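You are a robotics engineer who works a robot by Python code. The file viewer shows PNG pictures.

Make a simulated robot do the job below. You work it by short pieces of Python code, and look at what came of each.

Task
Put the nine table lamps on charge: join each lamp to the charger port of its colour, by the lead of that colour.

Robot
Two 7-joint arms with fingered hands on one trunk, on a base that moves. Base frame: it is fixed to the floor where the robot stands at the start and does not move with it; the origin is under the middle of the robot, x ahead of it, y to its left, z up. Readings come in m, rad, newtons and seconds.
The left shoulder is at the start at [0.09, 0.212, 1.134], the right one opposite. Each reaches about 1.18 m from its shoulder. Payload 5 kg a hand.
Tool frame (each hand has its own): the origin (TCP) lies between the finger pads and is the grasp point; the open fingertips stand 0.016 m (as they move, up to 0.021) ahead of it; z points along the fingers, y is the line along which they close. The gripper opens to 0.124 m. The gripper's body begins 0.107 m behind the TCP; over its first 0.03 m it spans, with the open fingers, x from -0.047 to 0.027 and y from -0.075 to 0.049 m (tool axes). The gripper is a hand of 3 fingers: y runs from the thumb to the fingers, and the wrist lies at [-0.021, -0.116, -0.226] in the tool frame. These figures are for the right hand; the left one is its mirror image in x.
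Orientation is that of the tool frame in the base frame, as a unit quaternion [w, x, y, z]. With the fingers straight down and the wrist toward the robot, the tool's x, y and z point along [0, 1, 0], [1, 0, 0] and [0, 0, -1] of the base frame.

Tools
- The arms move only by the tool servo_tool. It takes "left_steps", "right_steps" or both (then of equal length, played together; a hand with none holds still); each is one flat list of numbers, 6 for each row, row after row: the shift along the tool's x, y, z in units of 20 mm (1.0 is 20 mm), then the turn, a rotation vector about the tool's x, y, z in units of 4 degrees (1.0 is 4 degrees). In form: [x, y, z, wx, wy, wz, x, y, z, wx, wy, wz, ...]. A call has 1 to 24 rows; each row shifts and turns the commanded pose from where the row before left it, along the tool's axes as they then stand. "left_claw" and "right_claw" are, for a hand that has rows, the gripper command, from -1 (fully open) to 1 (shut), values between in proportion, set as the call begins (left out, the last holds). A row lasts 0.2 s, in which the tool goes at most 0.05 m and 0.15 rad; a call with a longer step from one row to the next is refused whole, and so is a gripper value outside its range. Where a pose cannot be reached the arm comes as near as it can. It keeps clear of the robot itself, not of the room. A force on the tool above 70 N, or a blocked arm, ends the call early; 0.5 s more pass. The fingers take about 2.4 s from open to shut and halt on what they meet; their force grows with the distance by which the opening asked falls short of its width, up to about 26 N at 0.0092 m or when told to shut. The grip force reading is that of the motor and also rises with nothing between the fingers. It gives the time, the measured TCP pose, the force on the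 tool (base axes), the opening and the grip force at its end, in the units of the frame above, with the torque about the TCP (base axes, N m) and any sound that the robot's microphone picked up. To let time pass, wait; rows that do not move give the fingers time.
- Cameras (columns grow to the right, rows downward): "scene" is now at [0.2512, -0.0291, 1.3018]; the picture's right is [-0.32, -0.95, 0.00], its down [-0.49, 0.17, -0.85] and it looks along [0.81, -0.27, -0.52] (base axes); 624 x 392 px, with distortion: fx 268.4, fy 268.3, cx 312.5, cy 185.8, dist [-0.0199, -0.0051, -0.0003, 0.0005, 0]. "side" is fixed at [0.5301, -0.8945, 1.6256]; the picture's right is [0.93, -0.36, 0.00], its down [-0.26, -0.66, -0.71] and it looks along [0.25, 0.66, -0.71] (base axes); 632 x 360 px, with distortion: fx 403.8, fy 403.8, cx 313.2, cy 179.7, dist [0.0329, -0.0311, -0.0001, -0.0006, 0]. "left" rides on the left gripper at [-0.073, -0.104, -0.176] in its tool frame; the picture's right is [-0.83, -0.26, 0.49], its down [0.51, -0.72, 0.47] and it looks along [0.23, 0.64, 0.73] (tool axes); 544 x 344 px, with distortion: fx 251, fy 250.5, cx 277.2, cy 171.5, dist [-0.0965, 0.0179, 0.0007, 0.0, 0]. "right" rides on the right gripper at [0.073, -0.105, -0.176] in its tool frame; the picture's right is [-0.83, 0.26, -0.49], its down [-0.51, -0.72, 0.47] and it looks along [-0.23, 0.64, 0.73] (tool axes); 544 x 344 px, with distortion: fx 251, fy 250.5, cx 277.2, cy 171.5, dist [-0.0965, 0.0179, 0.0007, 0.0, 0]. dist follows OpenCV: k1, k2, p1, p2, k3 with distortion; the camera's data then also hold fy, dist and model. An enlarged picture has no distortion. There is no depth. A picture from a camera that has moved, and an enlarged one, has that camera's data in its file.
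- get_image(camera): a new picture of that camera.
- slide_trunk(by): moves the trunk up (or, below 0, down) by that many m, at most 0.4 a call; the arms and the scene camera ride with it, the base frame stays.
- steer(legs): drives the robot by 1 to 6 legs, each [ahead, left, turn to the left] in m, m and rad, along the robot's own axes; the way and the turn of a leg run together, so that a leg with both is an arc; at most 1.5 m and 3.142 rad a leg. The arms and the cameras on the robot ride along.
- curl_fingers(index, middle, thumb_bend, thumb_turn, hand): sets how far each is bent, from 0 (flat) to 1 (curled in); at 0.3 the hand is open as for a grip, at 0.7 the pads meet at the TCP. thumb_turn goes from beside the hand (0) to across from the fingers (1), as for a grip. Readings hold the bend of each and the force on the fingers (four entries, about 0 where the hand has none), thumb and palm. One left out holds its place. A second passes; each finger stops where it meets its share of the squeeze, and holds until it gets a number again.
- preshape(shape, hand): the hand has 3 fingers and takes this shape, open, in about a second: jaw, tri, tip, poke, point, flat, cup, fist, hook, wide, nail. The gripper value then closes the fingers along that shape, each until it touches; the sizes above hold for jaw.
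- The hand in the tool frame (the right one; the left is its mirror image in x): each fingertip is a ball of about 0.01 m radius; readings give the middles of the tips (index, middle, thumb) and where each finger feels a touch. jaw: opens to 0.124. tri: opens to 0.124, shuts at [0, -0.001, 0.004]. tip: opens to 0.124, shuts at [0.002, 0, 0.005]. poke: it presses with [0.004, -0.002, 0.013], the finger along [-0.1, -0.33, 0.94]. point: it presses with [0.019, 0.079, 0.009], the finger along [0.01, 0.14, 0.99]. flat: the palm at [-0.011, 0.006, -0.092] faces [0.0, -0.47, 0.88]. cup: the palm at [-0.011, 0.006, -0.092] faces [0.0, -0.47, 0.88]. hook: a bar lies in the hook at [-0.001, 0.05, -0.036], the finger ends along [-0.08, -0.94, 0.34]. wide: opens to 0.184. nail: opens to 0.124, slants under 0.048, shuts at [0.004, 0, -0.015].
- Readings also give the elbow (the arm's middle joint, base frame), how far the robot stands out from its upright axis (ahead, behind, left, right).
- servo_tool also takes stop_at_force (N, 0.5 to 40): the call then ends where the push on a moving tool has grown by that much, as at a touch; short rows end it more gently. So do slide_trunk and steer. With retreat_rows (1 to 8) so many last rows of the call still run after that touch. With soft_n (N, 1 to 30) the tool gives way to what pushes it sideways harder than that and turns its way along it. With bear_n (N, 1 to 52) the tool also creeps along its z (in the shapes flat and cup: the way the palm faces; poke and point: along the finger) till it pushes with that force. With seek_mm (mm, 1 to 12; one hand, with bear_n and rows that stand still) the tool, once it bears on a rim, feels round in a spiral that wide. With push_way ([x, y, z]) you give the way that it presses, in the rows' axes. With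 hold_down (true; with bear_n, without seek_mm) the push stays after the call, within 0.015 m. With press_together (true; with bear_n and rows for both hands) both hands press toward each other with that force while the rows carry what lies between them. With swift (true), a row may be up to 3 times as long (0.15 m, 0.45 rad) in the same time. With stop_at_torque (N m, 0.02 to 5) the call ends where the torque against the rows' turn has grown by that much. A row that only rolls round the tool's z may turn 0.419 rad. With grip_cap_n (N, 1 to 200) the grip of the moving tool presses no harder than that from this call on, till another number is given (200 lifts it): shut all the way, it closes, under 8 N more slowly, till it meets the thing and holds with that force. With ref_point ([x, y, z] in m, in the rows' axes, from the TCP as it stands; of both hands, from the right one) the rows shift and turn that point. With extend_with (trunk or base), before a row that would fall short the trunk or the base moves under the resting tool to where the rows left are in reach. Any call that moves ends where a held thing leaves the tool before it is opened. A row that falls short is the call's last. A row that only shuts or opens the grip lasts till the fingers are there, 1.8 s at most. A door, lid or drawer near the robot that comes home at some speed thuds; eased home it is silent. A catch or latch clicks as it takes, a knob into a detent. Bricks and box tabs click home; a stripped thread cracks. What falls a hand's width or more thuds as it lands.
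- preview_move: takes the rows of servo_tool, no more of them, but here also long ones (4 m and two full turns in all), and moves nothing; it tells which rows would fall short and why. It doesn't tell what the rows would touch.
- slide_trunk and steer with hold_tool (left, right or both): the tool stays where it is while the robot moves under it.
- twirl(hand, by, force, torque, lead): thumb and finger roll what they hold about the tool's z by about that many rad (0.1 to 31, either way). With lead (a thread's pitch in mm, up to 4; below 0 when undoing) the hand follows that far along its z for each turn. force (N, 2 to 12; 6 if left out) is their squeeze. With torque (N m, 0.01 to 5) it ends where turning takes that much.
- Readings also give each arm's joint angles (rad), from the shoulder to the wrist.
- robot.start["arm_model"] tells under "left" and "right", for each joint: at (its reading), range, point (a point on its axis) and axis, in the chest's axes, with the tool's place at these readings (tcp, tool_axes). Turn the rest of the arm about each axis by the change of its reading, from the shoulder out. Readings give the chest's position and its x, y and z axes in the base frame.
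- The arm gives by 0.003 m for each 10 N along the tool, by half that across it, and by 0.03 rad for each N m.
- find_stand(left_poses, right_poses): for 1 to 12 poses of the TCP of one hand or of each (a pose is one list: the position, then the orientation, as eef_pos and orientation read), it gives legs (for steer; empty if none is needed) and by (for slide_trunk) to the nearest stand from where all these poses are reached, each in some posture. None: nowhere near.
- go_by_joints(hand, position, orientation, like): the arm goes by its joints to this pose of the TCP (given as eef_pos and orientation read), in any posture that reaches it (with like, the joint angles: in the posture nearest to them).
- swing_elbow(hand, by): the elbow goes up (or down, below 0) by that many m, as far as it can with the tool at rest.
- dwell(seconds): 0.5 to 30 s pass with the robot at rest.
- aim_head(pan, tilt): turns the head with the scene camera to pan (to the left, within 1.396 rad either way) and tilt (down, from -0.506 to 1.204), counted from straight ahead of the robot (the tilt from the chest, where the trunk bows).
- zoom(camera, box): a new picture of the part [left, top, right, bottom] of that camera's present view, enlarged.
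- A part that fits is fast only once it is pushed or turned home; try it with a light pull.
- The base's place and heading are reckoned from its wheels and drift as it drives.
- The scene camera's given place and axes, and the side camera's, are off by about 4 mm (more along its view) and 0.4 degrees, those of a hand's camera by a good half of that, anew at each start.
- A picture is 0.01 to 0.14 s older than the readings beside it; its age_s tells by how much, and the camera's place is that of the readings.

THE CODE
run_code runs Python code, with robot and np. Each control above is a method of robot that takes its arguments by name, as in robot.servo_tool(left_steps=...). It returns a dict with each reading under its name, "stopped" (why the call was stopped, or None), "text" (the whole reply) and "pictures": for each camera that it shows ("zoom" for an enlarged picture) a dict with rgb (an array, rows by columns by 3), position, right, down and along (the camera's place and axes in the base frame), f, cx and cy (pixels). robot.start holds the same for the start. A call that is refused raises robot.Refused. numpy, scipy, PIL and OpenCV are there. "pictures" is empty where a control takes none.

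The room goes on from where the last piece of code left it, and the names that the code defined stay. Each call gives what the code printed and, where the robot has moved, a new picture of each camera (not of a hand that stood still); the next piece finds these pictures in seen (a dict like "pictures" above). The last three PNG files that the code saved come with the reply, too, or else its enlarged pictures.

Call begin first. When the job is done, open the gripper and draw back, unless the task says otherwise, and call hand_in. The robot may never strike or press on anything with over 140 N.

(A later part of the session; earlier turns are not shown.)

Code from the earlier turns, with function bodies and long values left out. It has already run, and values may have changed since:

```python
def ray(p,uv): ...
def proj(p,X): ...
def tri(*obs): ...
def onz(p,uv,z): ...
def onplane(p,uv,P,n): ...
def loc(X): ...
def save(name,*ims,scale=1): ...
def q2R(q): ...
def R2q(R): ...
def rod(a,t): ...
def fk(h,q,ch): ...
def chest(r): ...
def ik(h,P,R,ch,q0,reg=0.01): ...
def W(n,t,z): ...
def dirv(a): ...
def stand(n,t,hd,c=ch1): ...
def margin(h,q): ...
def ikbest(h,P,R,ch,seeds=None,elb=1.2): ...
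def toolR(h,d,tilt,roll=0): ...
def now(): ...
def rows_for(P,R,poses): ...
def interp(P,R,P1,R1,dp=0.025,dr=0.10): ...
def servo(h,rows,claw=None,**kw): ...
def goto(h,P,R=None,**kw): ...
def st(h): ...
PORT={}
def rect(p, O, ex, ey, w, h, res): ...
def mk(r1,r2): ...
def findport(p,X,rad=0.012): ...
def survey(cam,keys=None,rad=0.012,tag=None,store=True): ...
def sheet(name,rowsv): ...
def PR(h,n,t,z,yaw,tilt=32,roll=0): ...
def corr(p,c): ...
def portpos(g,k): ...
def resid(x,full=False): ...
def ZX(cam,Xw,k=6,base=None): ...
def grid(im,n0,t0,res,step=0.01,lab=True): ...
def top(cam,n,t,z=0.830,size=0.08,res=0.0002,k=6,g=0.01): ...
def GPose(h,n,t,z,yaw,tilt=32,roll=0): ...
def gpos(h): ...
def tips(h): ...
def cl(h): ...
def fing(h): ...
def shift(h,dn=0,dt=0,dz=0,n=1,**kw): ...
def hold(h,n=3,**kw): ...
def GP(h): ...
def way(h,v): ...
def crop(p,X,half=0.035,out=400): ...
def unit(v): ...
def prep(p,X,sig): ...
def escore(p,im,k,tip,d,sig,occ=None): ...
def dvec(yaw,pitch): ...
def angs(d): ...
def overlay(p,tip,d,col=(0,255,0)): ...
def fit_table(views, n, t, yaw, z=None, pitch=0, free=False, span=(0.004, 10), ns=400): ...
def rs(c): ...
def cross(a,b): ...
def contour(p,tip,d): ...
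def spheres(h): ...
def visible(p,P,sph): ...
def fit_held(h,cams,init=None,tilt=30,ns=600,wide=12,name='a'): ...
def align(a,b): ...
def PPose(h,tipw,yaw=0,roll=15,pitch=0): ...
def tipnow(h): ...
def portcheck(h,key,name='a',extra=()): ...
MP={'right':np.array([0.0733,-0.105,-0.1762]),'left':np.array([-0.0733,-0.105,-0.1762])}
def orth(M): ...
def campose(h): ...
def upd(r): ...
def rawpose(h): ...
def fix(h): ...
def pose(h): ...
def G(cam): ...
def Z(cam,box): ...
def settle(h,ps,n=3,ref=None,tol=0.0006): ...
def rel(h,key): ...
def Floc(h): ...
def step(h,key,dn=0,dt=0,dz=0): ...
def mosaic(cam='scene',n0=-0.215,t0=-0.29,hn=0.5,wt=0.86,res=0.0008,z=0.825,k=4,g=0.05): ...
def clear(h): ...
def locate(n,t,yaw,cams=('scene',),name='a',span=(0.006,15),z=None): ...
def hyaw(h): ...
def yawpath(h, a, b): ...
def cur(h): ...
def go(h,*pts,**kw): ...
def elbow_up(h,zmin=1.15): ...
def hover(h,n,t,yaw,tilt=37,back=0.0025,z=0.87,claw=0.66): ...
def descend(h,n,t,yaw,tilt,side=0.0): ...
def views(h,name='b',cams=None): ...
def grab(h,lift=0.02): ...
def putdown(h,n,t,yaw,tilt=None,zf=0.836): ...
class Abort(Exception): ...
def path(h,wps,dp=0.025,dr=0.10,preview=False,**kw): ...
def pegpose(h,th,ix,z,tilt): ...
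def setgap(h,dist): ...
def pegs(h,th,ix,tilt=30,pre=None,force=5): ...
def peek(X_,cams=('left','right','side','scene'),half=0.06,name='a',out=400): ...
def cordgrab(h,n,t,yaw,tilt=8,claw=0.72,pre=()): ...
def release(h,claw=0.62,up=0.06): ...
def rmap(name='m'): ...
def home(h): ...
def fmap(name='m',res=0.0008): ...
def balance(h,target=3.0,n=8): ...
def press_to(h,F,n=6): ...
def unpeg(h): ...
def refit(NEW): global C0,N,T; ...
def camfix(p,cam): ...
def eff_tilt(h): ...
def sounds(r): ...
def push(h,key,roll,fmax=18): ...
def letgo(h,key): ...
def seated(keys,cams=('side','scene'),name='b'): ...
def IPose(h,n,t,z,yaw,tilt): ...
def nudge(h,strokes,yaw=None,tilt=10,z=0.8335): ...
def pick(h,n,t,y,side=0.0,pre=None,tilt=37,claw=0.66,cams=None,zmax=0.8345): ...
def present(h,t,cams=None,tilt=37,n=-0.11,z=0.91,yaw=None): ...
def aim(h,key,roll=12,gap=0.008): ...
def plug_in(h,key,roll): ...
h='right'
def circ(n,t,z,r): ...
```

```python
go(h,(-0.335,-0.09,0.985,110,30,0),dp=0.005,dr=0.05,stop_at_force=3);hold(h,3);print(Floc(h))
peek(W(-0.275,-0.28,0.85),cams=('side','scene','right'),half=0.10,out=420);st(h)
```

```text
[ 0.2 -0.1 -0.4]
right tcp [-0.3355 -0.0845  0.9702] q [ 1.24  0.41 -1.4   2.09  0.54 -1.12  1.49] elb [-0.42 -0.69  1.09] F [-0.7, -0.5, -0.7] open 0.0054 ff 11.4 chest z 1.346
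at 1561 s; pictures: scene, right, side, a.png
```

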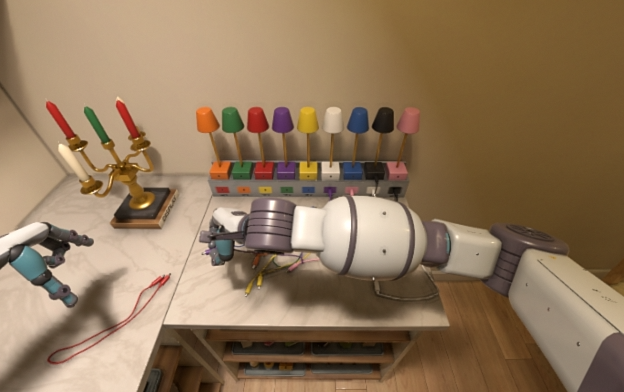

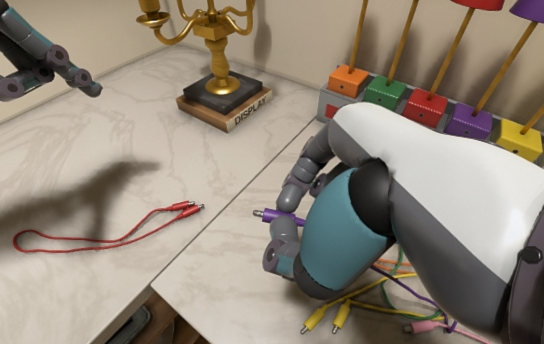

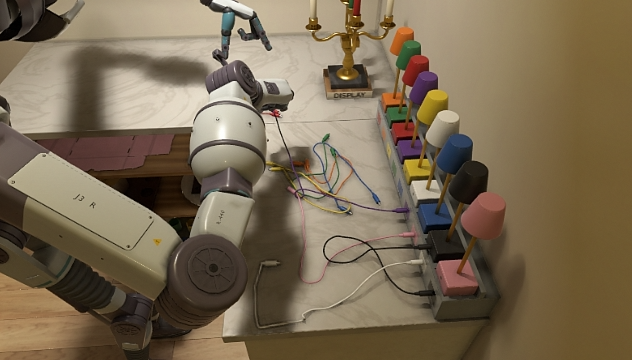

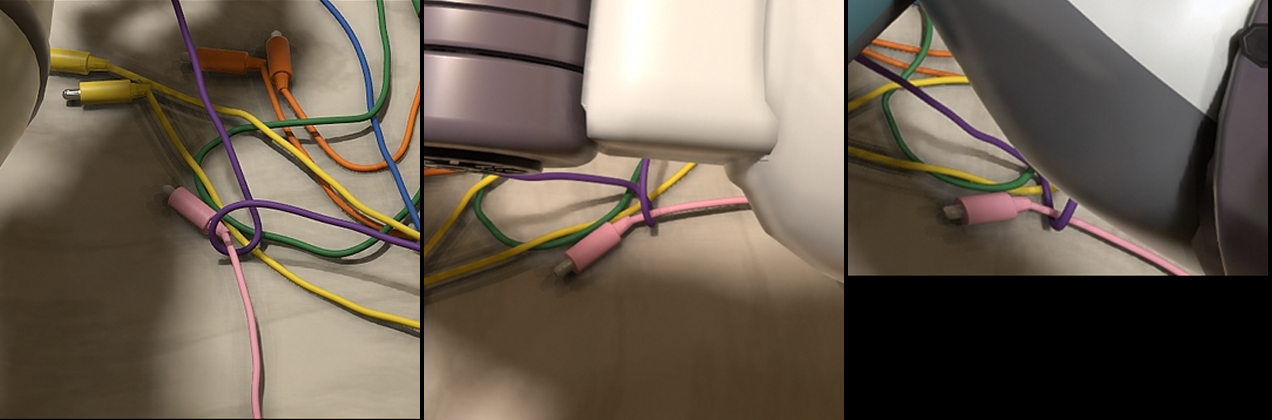

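```python
go(h,(-0.305,-0.035,0.975,105,30,0),dp=0.004,dr=0.05,stop_at_force=2.5);hold(h,3);print(Floc(h))
peek(W(-0.255,-0.25,0.85),cams=('side','right'),half=0.08,out=480);st(h)
```

```text
[ 0.1 -0.2  0.1]
right tcp [-0.304  -0.032   0.9611] q [ 1.24  0.28 -1.4   1.96  0.48 -1.16  1.56] elb [-0.41 -0.63  1.08] F [0.4, -0.7, -0.4] open 0.0054 ff 11.4 chest z 1.3457
at 1567 s; pictures: scene, right, side, a.png
```

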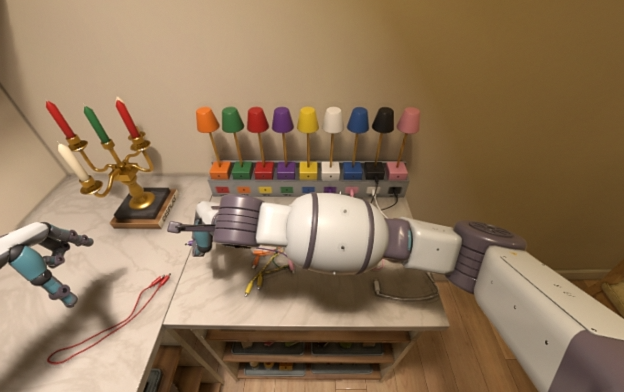

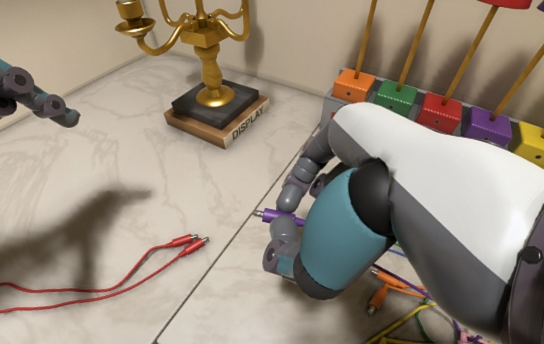

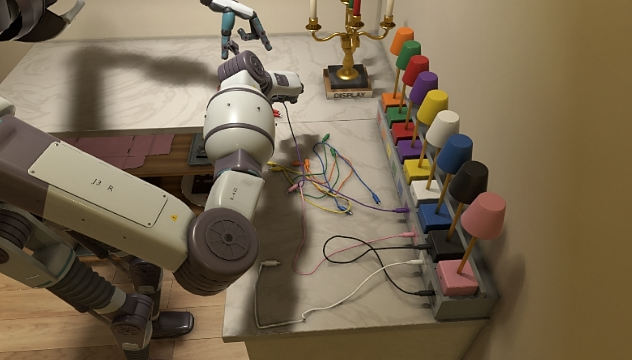

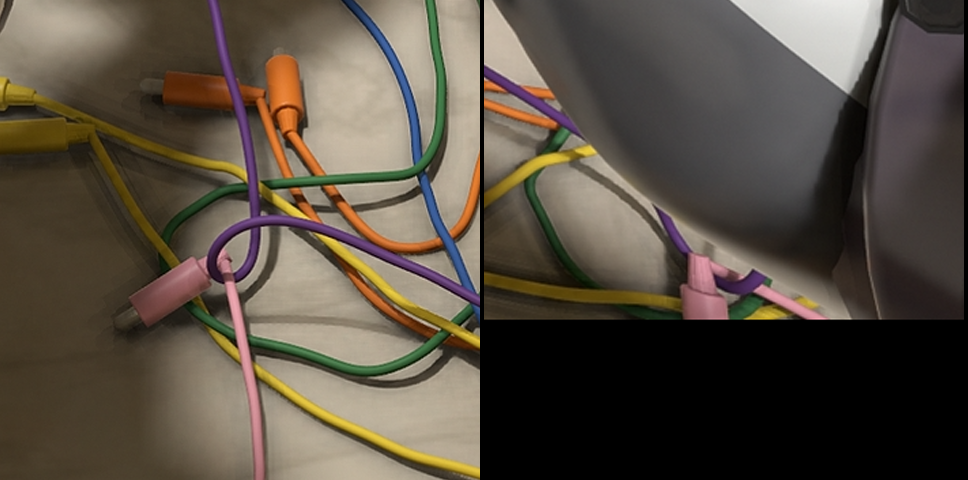

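```python
go(h,(-0.32,-0.12,0.96,110,30,0),(-0.33,-0.22,0.92,110,30,0),dp=0.007,dr=0.05,stop_at_force=2.5);hold(h,3);print(Floc(h))
peek(W(-0.275,-0.38,0.84),cams=('side','scene'),half=0.14,out=520);st(h)
```

```text
[0.1 0.2 0.1]
right tcp [-0.331  -0.2158  0.9063] q [ 1.17  0.71 -1.43  2.16  0.53 -0.9   1.4 ] elb [-0.49 -0.81  1.1 ] F [-1.1, 0.0, -0.2] open 0.0063 ff 11.4 chest z 1.3453
at 1579 s; pictures: scene, right, side, a.png
```

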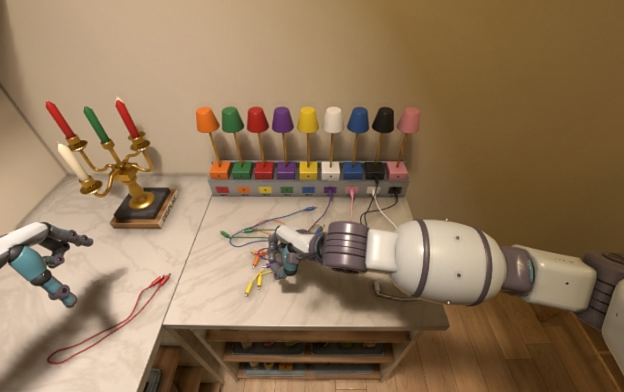

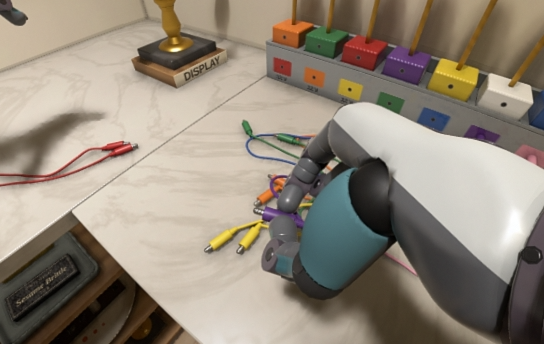

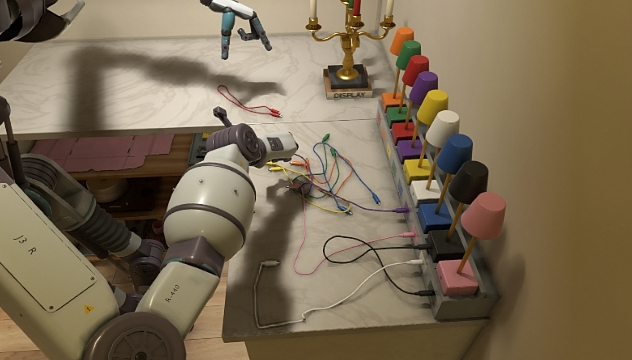

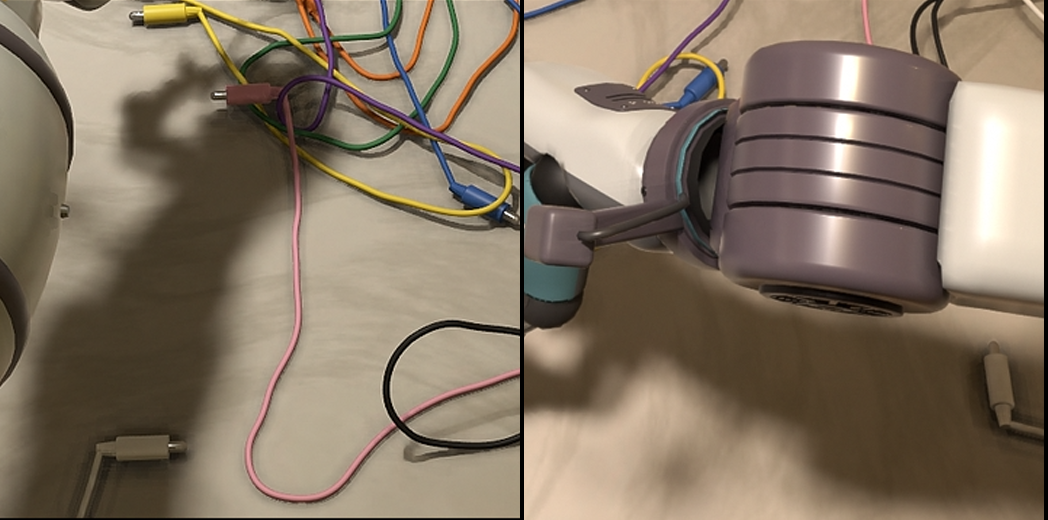

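```python
peek(W(-0.255,-0.235,0.85),cams=('side','right','left'),half=0.09,out=450);
```

```text
at 1581 s; pictures: a.png
```

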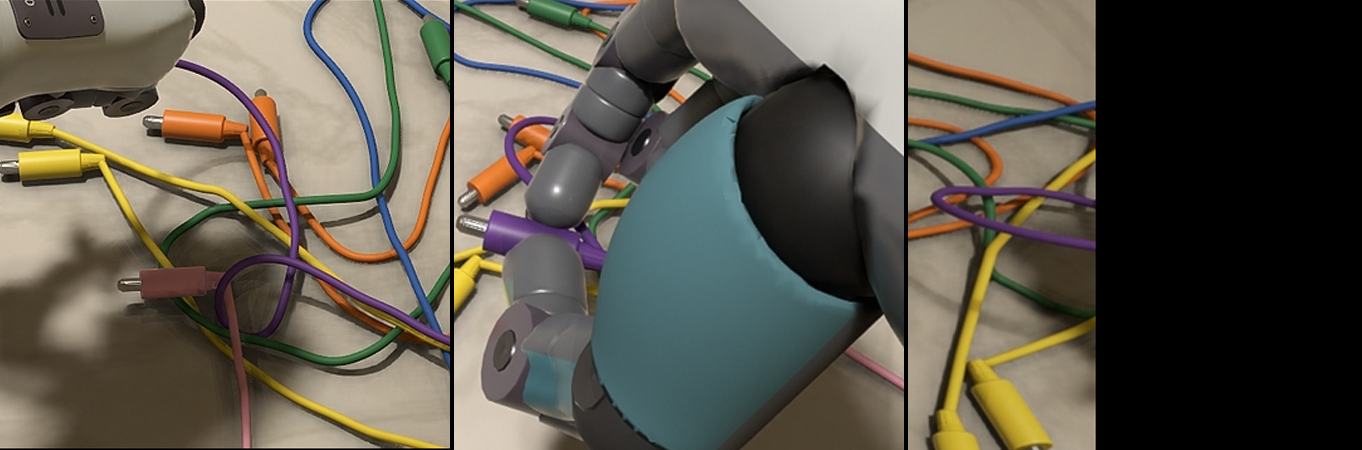

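```python
putdown(h,-0.365,-0.235,120,30)
go(h,(-0.33,-0.26,0.96,110,30,0));home(h);fmap()
```

```text
put [-0.3643 -0.2353  0.8364] []
at 1598 s; pictures: scene, right, side, m.png
```

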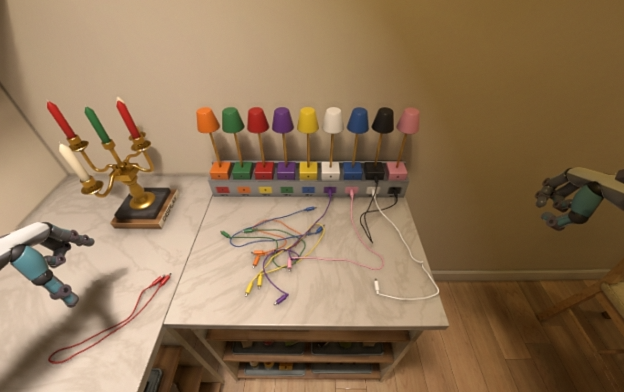

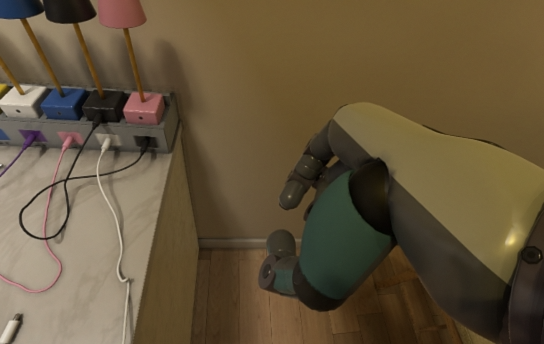

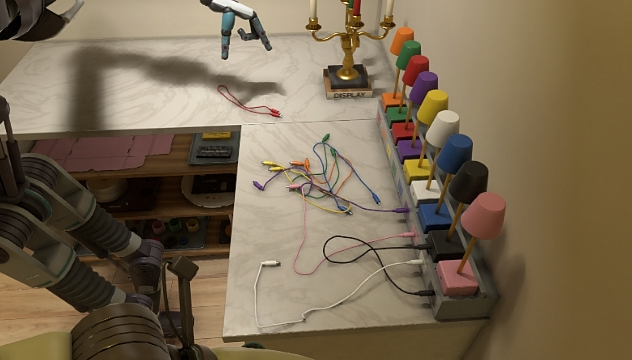

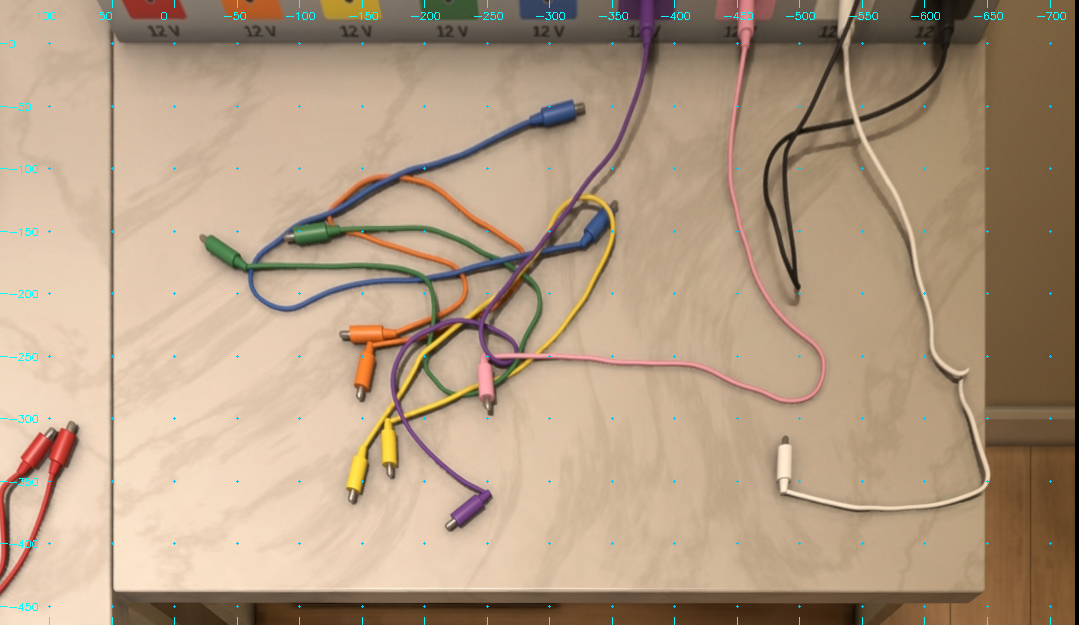

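```python
peek(W(-0.25,-0.26,0.83),cams=('scene','side'),half=0.055,out=560);
```

```text
at 1600 s; pictures: a.png
```

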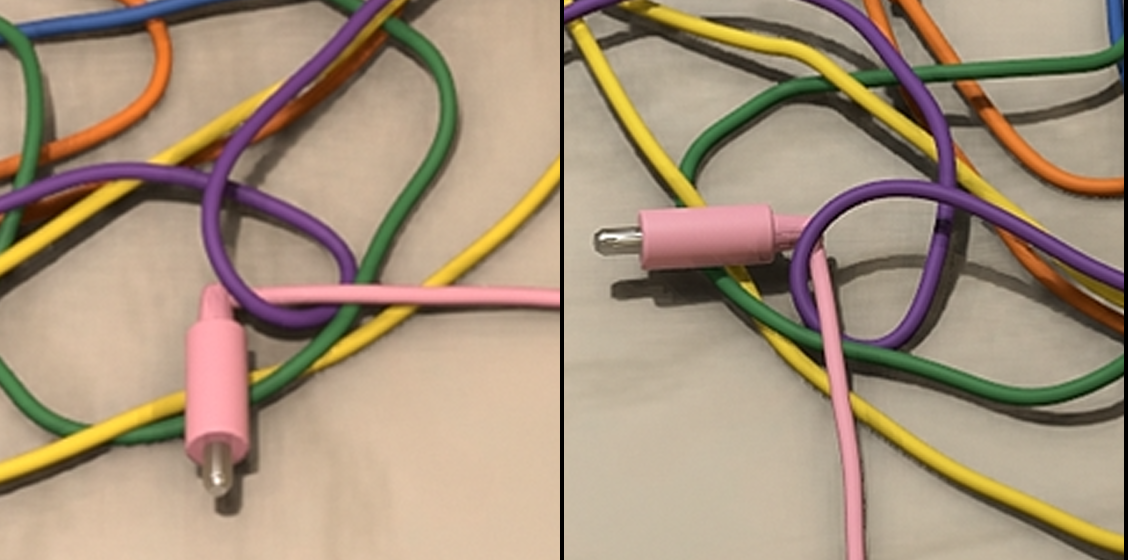

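```python
cordgrab(h,-0.254,-0.365,88,tilt=8,pre=[(-0.28,-0.62,1.02,85,15,0)])
go(h,(-0.232,-0.38,0.85,100),(-0.225,-0.41,0.85,100),dp=0.003,dr=0.04,stop_at_force=3);hold(h,2);print(Floc(h))
peek(W(-0.24,-0.29,0.83),cams=('scene','side','right'),half=0.07,out=420,name='b');
```

```text
STOPPED stopped in row 17 (right hand): the force on the tool changed by as much as was asked; the commanded pose now lies on the row's line, as far along as 
down at [-0.2546 -0.3656  0.83  ]
tips [0.0053, 0.0194, -0.014] [0.0034, -0.0195, -0.0165] ff [0.2, 0.0, 0.0, 0.1, 1.1, 0.1] touch [None, None, [-0.0015, -0.0122, -0.006]] open 0.0178 grip 0.1 F [-0.25, 0.51, 1.76]
[ 0.2 -0.   0.2]
at 1627 s; pictures: scene, right, side, a.png, b.png
```

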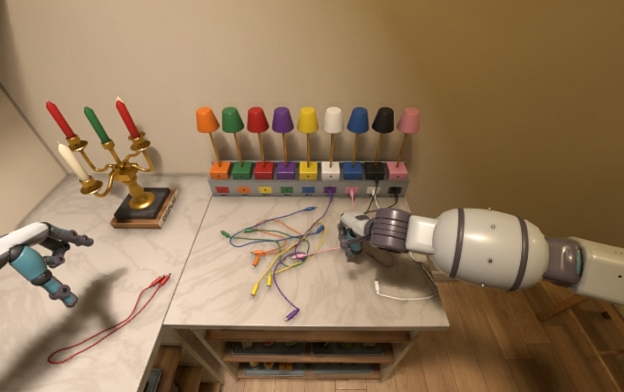

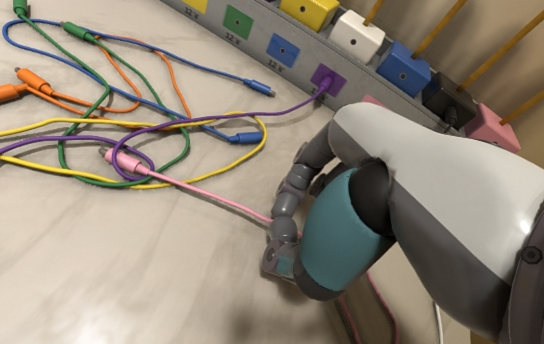

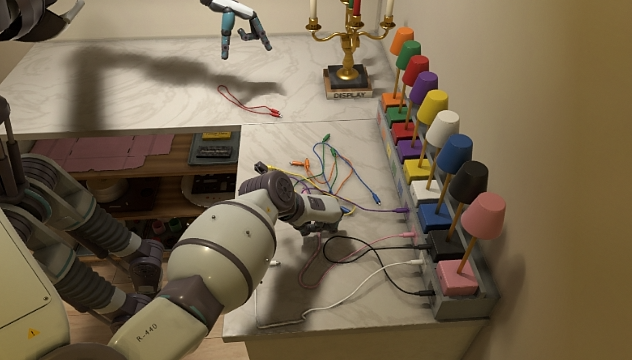

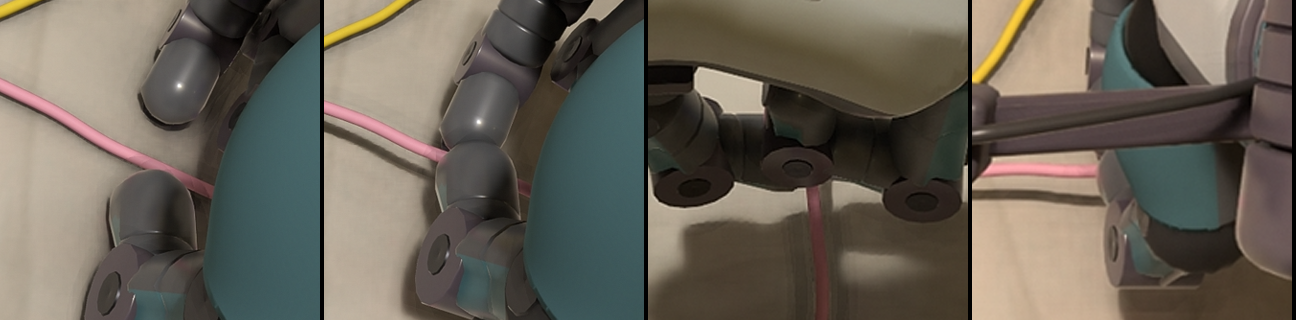

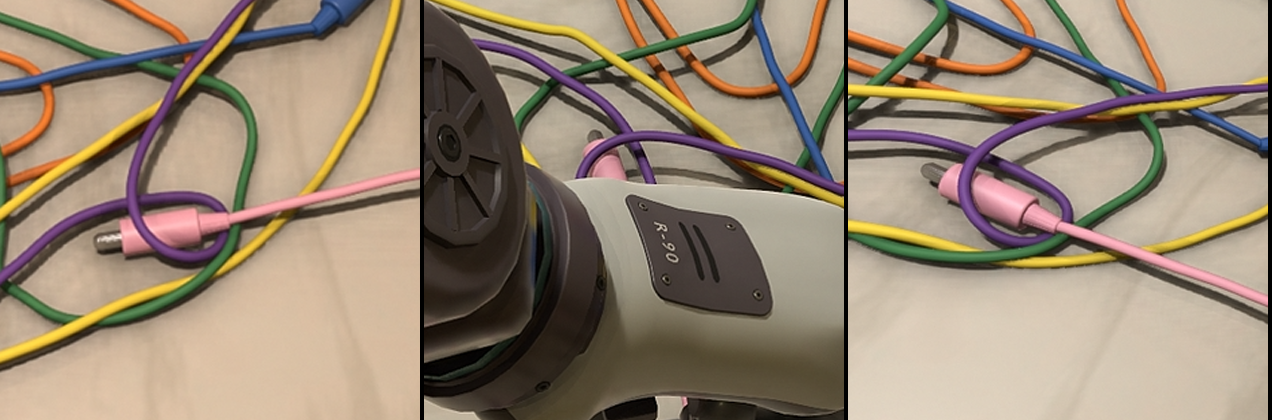

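```python
go(h,(-0.225,-0.40,0.89,100),(-0.23,-0.43,0.905,100),dp=0.003,dr=0.04,stop_at_force=3);hold(h,2);print(Floc(h))
peek(W(-0.25,-0.31,0.84),cams=('scene','right'),half=0.08,out=480,name='b');
```

```text
[-0.2 -0.3  0.2]
at 1636 s; pictures: scene, right, side, b.png
```

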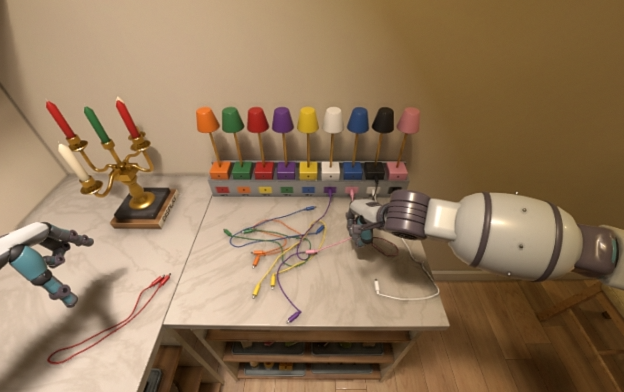

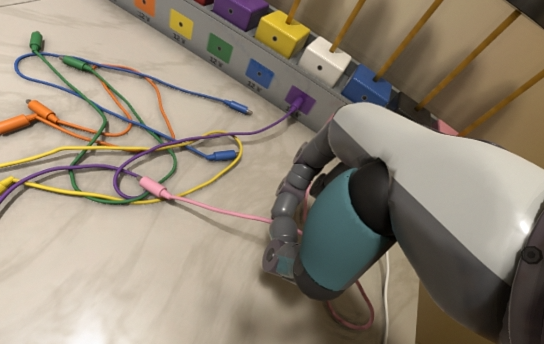

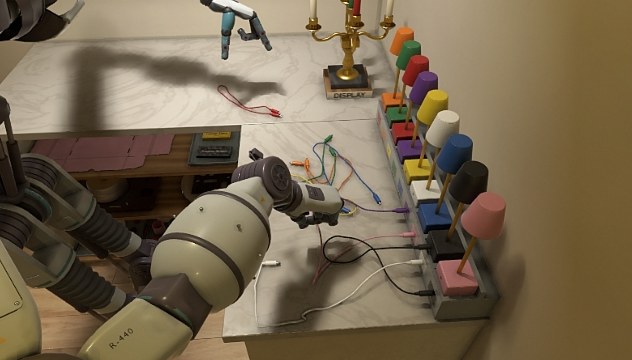

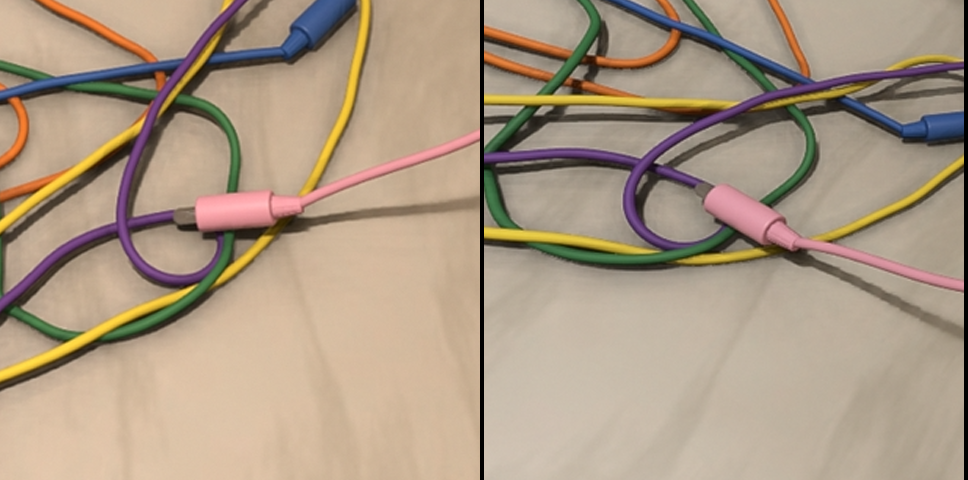

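```python
go(h,(-0.25,-0.47,0.90,105),(-0.275,-0.48,0.87,108),(-0.275,-0.48,0.842,108),dp=0.006,dr=0.05)
release(h);go(h,(-0.28,-0.55,0.98,100,20,0));rmap()
```

```text
at 1647 s; pictures: scene, right, side, m.png
```

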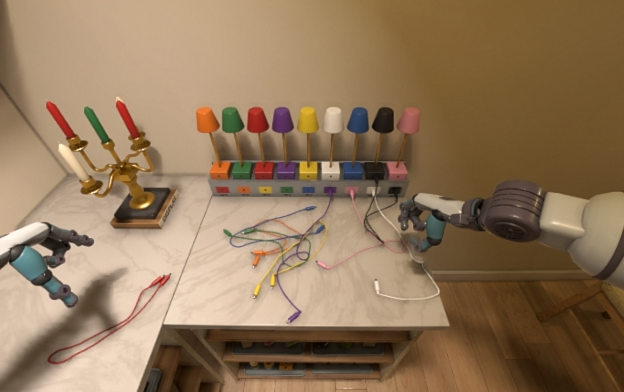

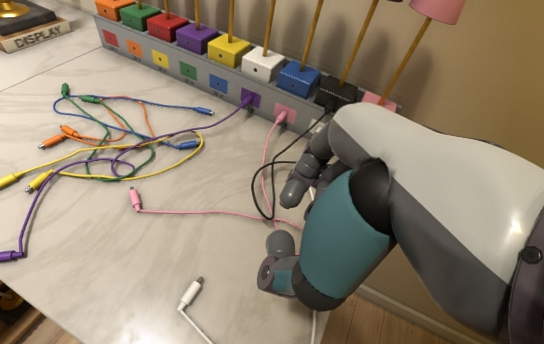

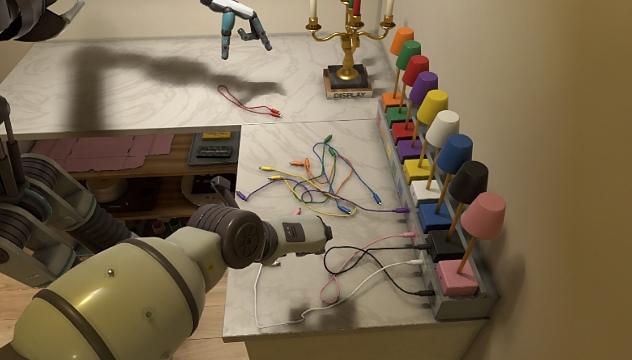

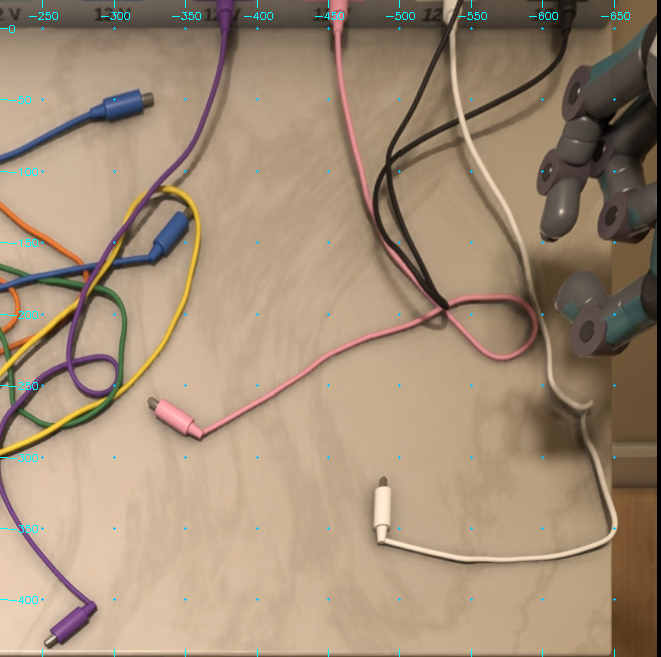

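```python
ok=pick('right',-0.271,-0.342,56,pre=[(-0.28,-0.42,0.97,70,30,0)],tilt=39);print(ok)
if ok:
    go(h,(-0.36,-0.42,0.88,70,39,0),(-0.36,-0.46,0.96,55,39,0),dp=0.01,dr=0.06);hold(h,2)
    peek(W(-0.22,-0.53,0.86),cams=('side','scene'),half=0.15,out=480)
```

```text
plug middle [-0.2738 -0.3426] yaw 57.1 score 42
right tcp [-0.2705 -0.3399  0.8555] q [ 1.21  0.78 -1.71  2.19 -0.07 -1.32  2.54] elb [-0.5  -0.84  1.12] F [0.3, 0.8, -0.6] open 0.0185 ff 0.1 chest z 1.3462
{'table': 0.112, 'lamps': 0.362, 'candles': 0.512, 'shelf': 0.878}
STOPPED stopped in row 16 (right hand): the force on the tool changed by as much as was asked; the commanded pose now lies on the row's line, as far along as 
down at [-0.2759 -0.3457  0.8308]
tips [0.0049, 0.0209, -0.0134] [0.0025, -0.0213, -0.0168] ff [0.1, 0.0, 0.0, 0.1, 2.7, 0.0] touch [None, None, [-0.0027, -0.022, -0.0056]] open 0.0212 grip 0.0 F [0.21, -0.27, 2.56]
tips [0.0076, 0.0116, -0.0139] [0.0025, -0.0147, -0.0159] ff [9.9, 0.1, 0.1, 0.1, 10.2, 0.1] touch [[0.0033, 0.0044, -0.007], None, [0.0038, -0.0063, -0.0081]] open 0.0031 grip 11.2 F [0.05, -0.19, 0.0]
True
Traceback (most recent call last):
  File "code133", line 3, in <module>
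    go(h,(-0.36,-0.42,0.88,70,39,0),(-0.36,-0.46,0.96,55,39,0),dp=0.01,dr=0.06);hold(h,2)
    ~~^^^^^^^^^^^^^^^^^^^^^^^^^^^^^^^^^^^^^^^^^^^^^^^^^^^^^^^^^^^^^^^^^^^^^^^^^
  File "code45", line 43, in go
    return path(h,w,**kw)
  File "code49", line 20, in path
    if bad and np.linalg.norm(pose(h)[0]-poses[min(i+24,len(poses))-1][0])>0.008: raise Abort(bad[0])
                                                                                  ^^^^^^^^^^^^^^^^^^^
Abort: right hand out of reach, approached as far as the arm can: row 21 (row 21: joint 4 at its end (1 is at the shoulder); short by 0.01 m and 0.017 rad)
at 1674 s; pictures: scene, right, side, b.png
```

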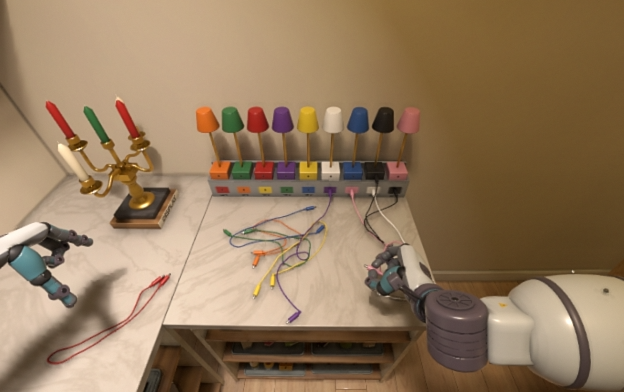

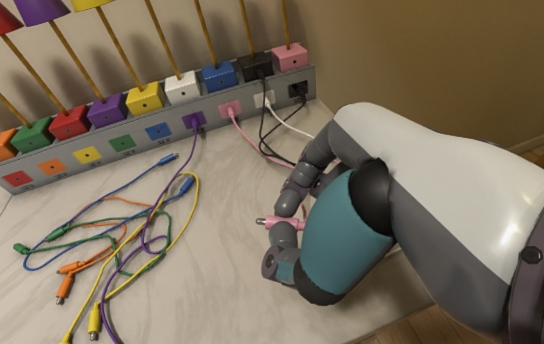

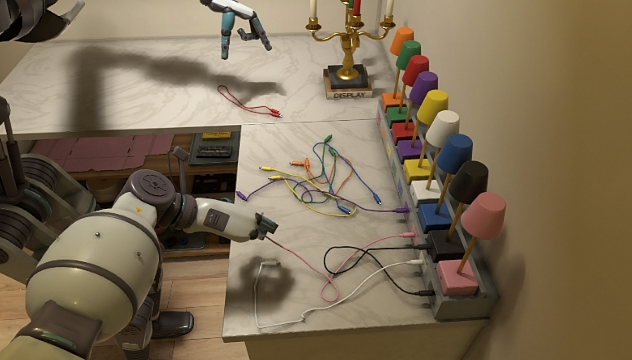

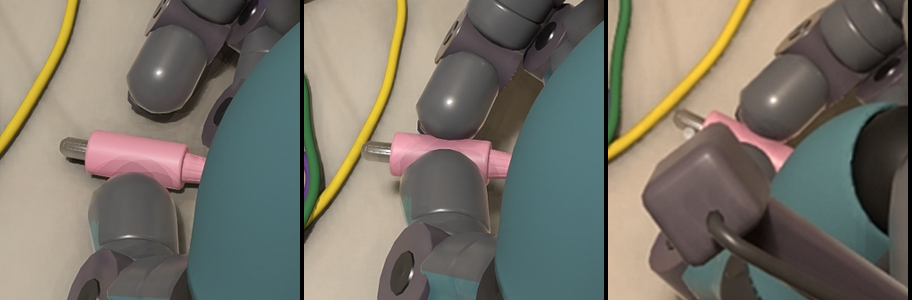

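```python
print(cur(h));peek(W(-0.24,-0.52,0.87),cams=('side','scene'),half=0.14,out=520);
```

```text
[-0.359  -0.4584  0.9507 56.8646 38.9079 -0.1112]
at 1676 s; pictures: a.png
```

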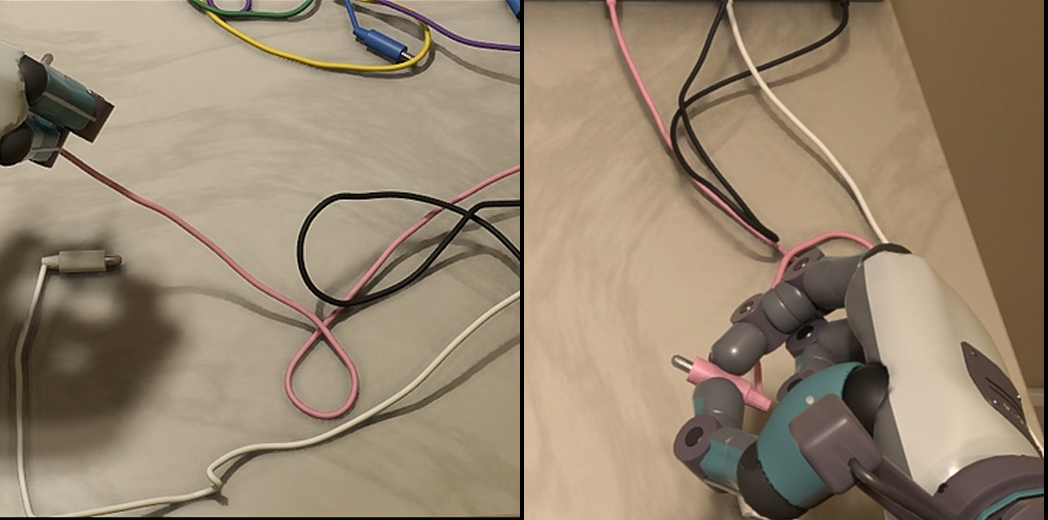

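```python
go(h,(-0.28,-0.52,1.02,50,39,0),(-0.18,-0.60,1.03,25,39,0),dp=0.01,dr=0.06);hold(h,2)
present(h,float(loc(PORT['L8'])[1]),tilt=39,n=-0.11,z=0.945,cams=[h,'side'])
peek(W(-0.18,-0.55,0.88),cams=('side','scene'),half=0.16,out=480);
```

```text
held: along 25.4 mm, off 0.9 -0.0 mm, yaw -8.4, droop -7.5 deg; tip [-0.0862 -0.5948  0.9449] [16.6 13.1] 64.0
eff tilt 26.6
at 1689 s; pictures: scene, right, side, c.png, a.png
```

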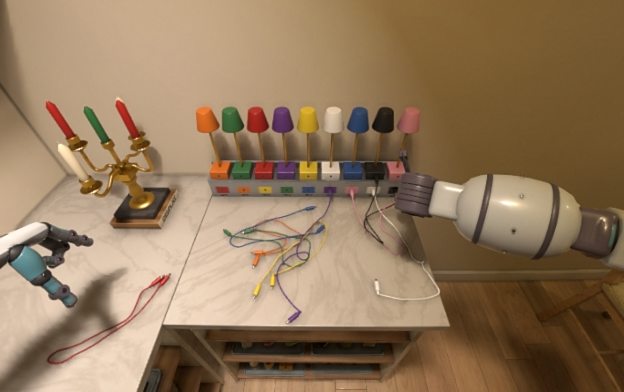

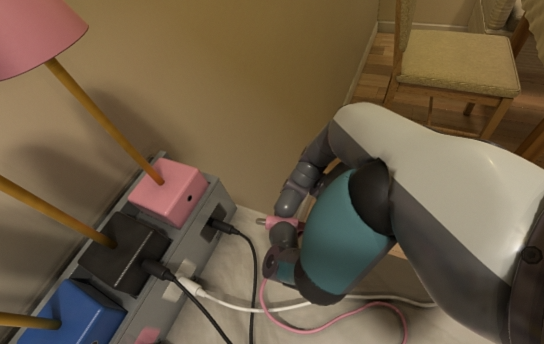

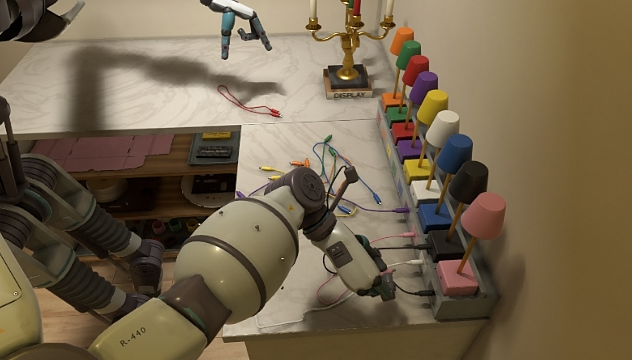

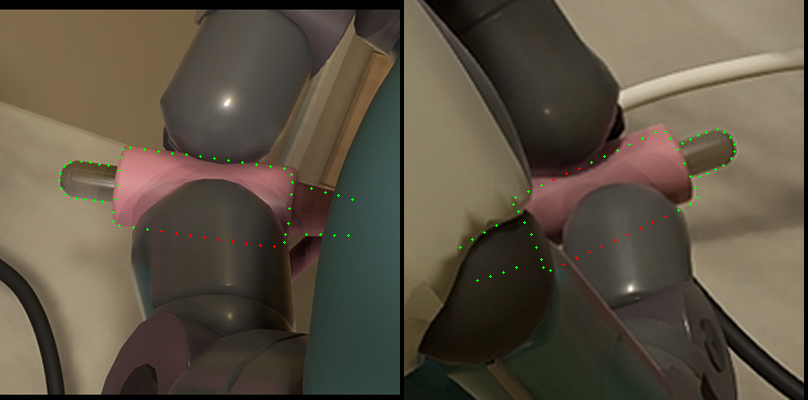

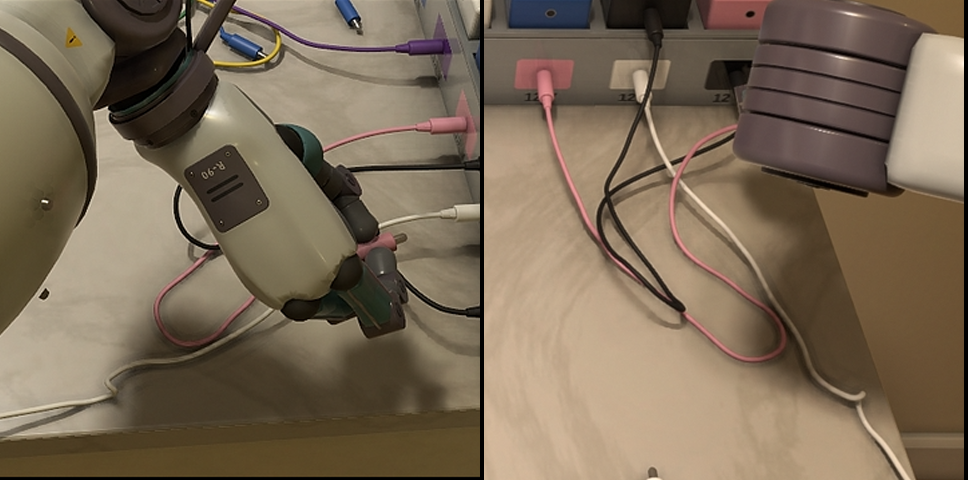

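```python
ok=aim(h,'L8',20);print(ok)
P,R=pose(h);peek(P+R@MP[h],cams=('side','scene'),half=0.09,name='b',out=400);
```

```text
held: along 25.8 mm, off 0.9 -1.2 mm, yaw -12.5, droop -5.8 deg; tip [ 0.0005 -0.6017  0.9207] [1.8 6.6] 32.8
seen shift in hand (mm) [ 0.8 -0.1  0.3]
tilt 26.6 cam [-0.0196 -0.5671  1.1225] rel [-7.  -0.  -1.1]
right tcp [-0.0219 -0.6006  0.9072] q [ 1.42  0.76 -1.38  1.55  0.81 -1.54  2.75] elb [-0.46 -0.83  1.19] F [0.2, -0.3, -0.4] open 0.0027 ff 11.6 chest z 1.3456
{'table': 0.214, 'lamps': -0.002, 'candles': 0.596, 'shelf': 0.988}
True
at 1698 s; pictures: scene, right, side, a.png, b.png
```

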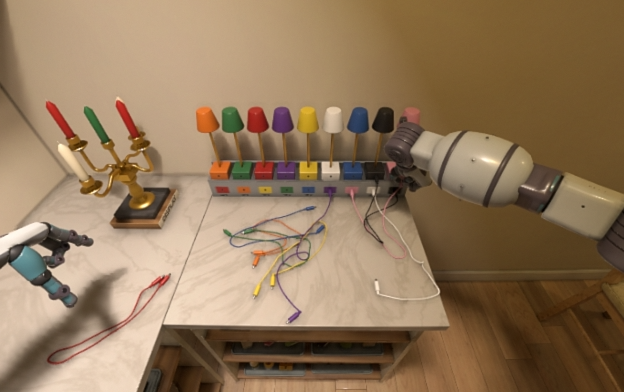

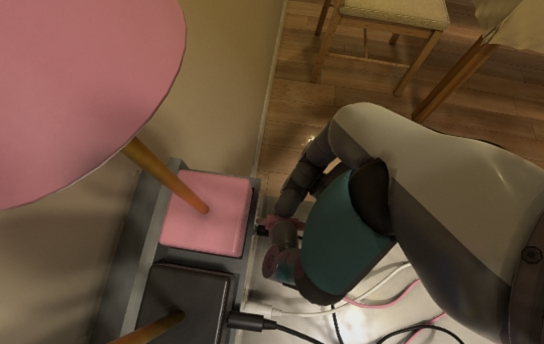

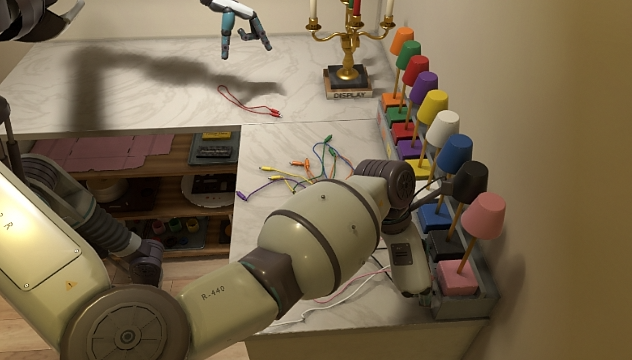

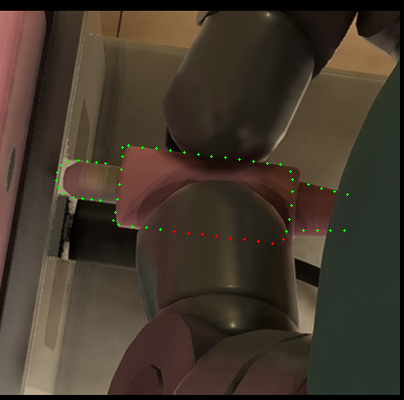

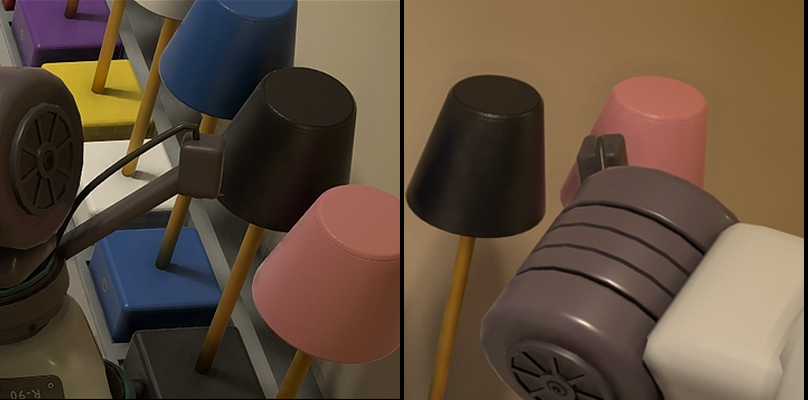

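```python
ok=push(h,'L8',20)
if ok: letgo(h,'L8');home(h);seated(['L8','L7']);fmap()
```

```text
[-2.7 -1.   0.3] F[-0.1 -0.2 -0.2] 
[-0.2  0.8 -0.9] F[-0.2 -0.2 -0.2] 
[ 1.1 -0.2 -1.1] F[-0.1 -0.1  0. ] 
[ 2.8  0.6 -0.4] F[-0.7  0.1  0.1] 
[ 3.4  0.4 -0.6] F[-1.3  0.2 -0.3] 
[4.7 0.2 1.1] F[-1.2  0.4 -0.3] 
[ 6.4  0.4 -1. ] F[-2.6  1.4 -0.2] 
[6.5 0.6 0.3] F[-3.9  0.8  0.3] 
[ 7.2 -0.1  0.7] F[-4.5  1.  -0.2] 
[ 8.   0.4 -0.7] F[-5.5  0.1 -0.7] 
[ 8.3  0.4 -0.8] F[-7.2  0.3 -0.7] 
[ 8.5  0.4 -0.9] F[-7.6  0.7 -0.5] 
[10.6  0.9 -1.2] F[-7.3  1.7 -1.2] 
[10.8  1.  -1. ] F[-7.8  1.2 -1.6] 
[12.9  0.1 -1.1] F[-7.4  1.5 -0.7] heard: snap
[13.4 -0.1 -1.1] F[-7.   2.8  0. ] 
[13.4 -0.1 -1.1] F[-6.6  2.9  0. ] 
[13.4 -0.  -1.1] F[-6.1  3.   0.1] 
[13.1  0.1 -1.4] F[-3.4  1.5  0.5] 
[12.7  0.3 -1.5] F[-1.6  1.  -2.7] 
[11.6  0.5 -1.4] F[ 0.7  0.4 -1.3] 
[11.5  0.2 -0.8] F[ 1.3  1.2 -1.7] 
held a pull of 1.3 N
[12.2  0.5 -0.7] F[-1.   0.9 -1.9] 
let go []
at 1740 s; pictures: scene, right, side, b.png, m.png
```

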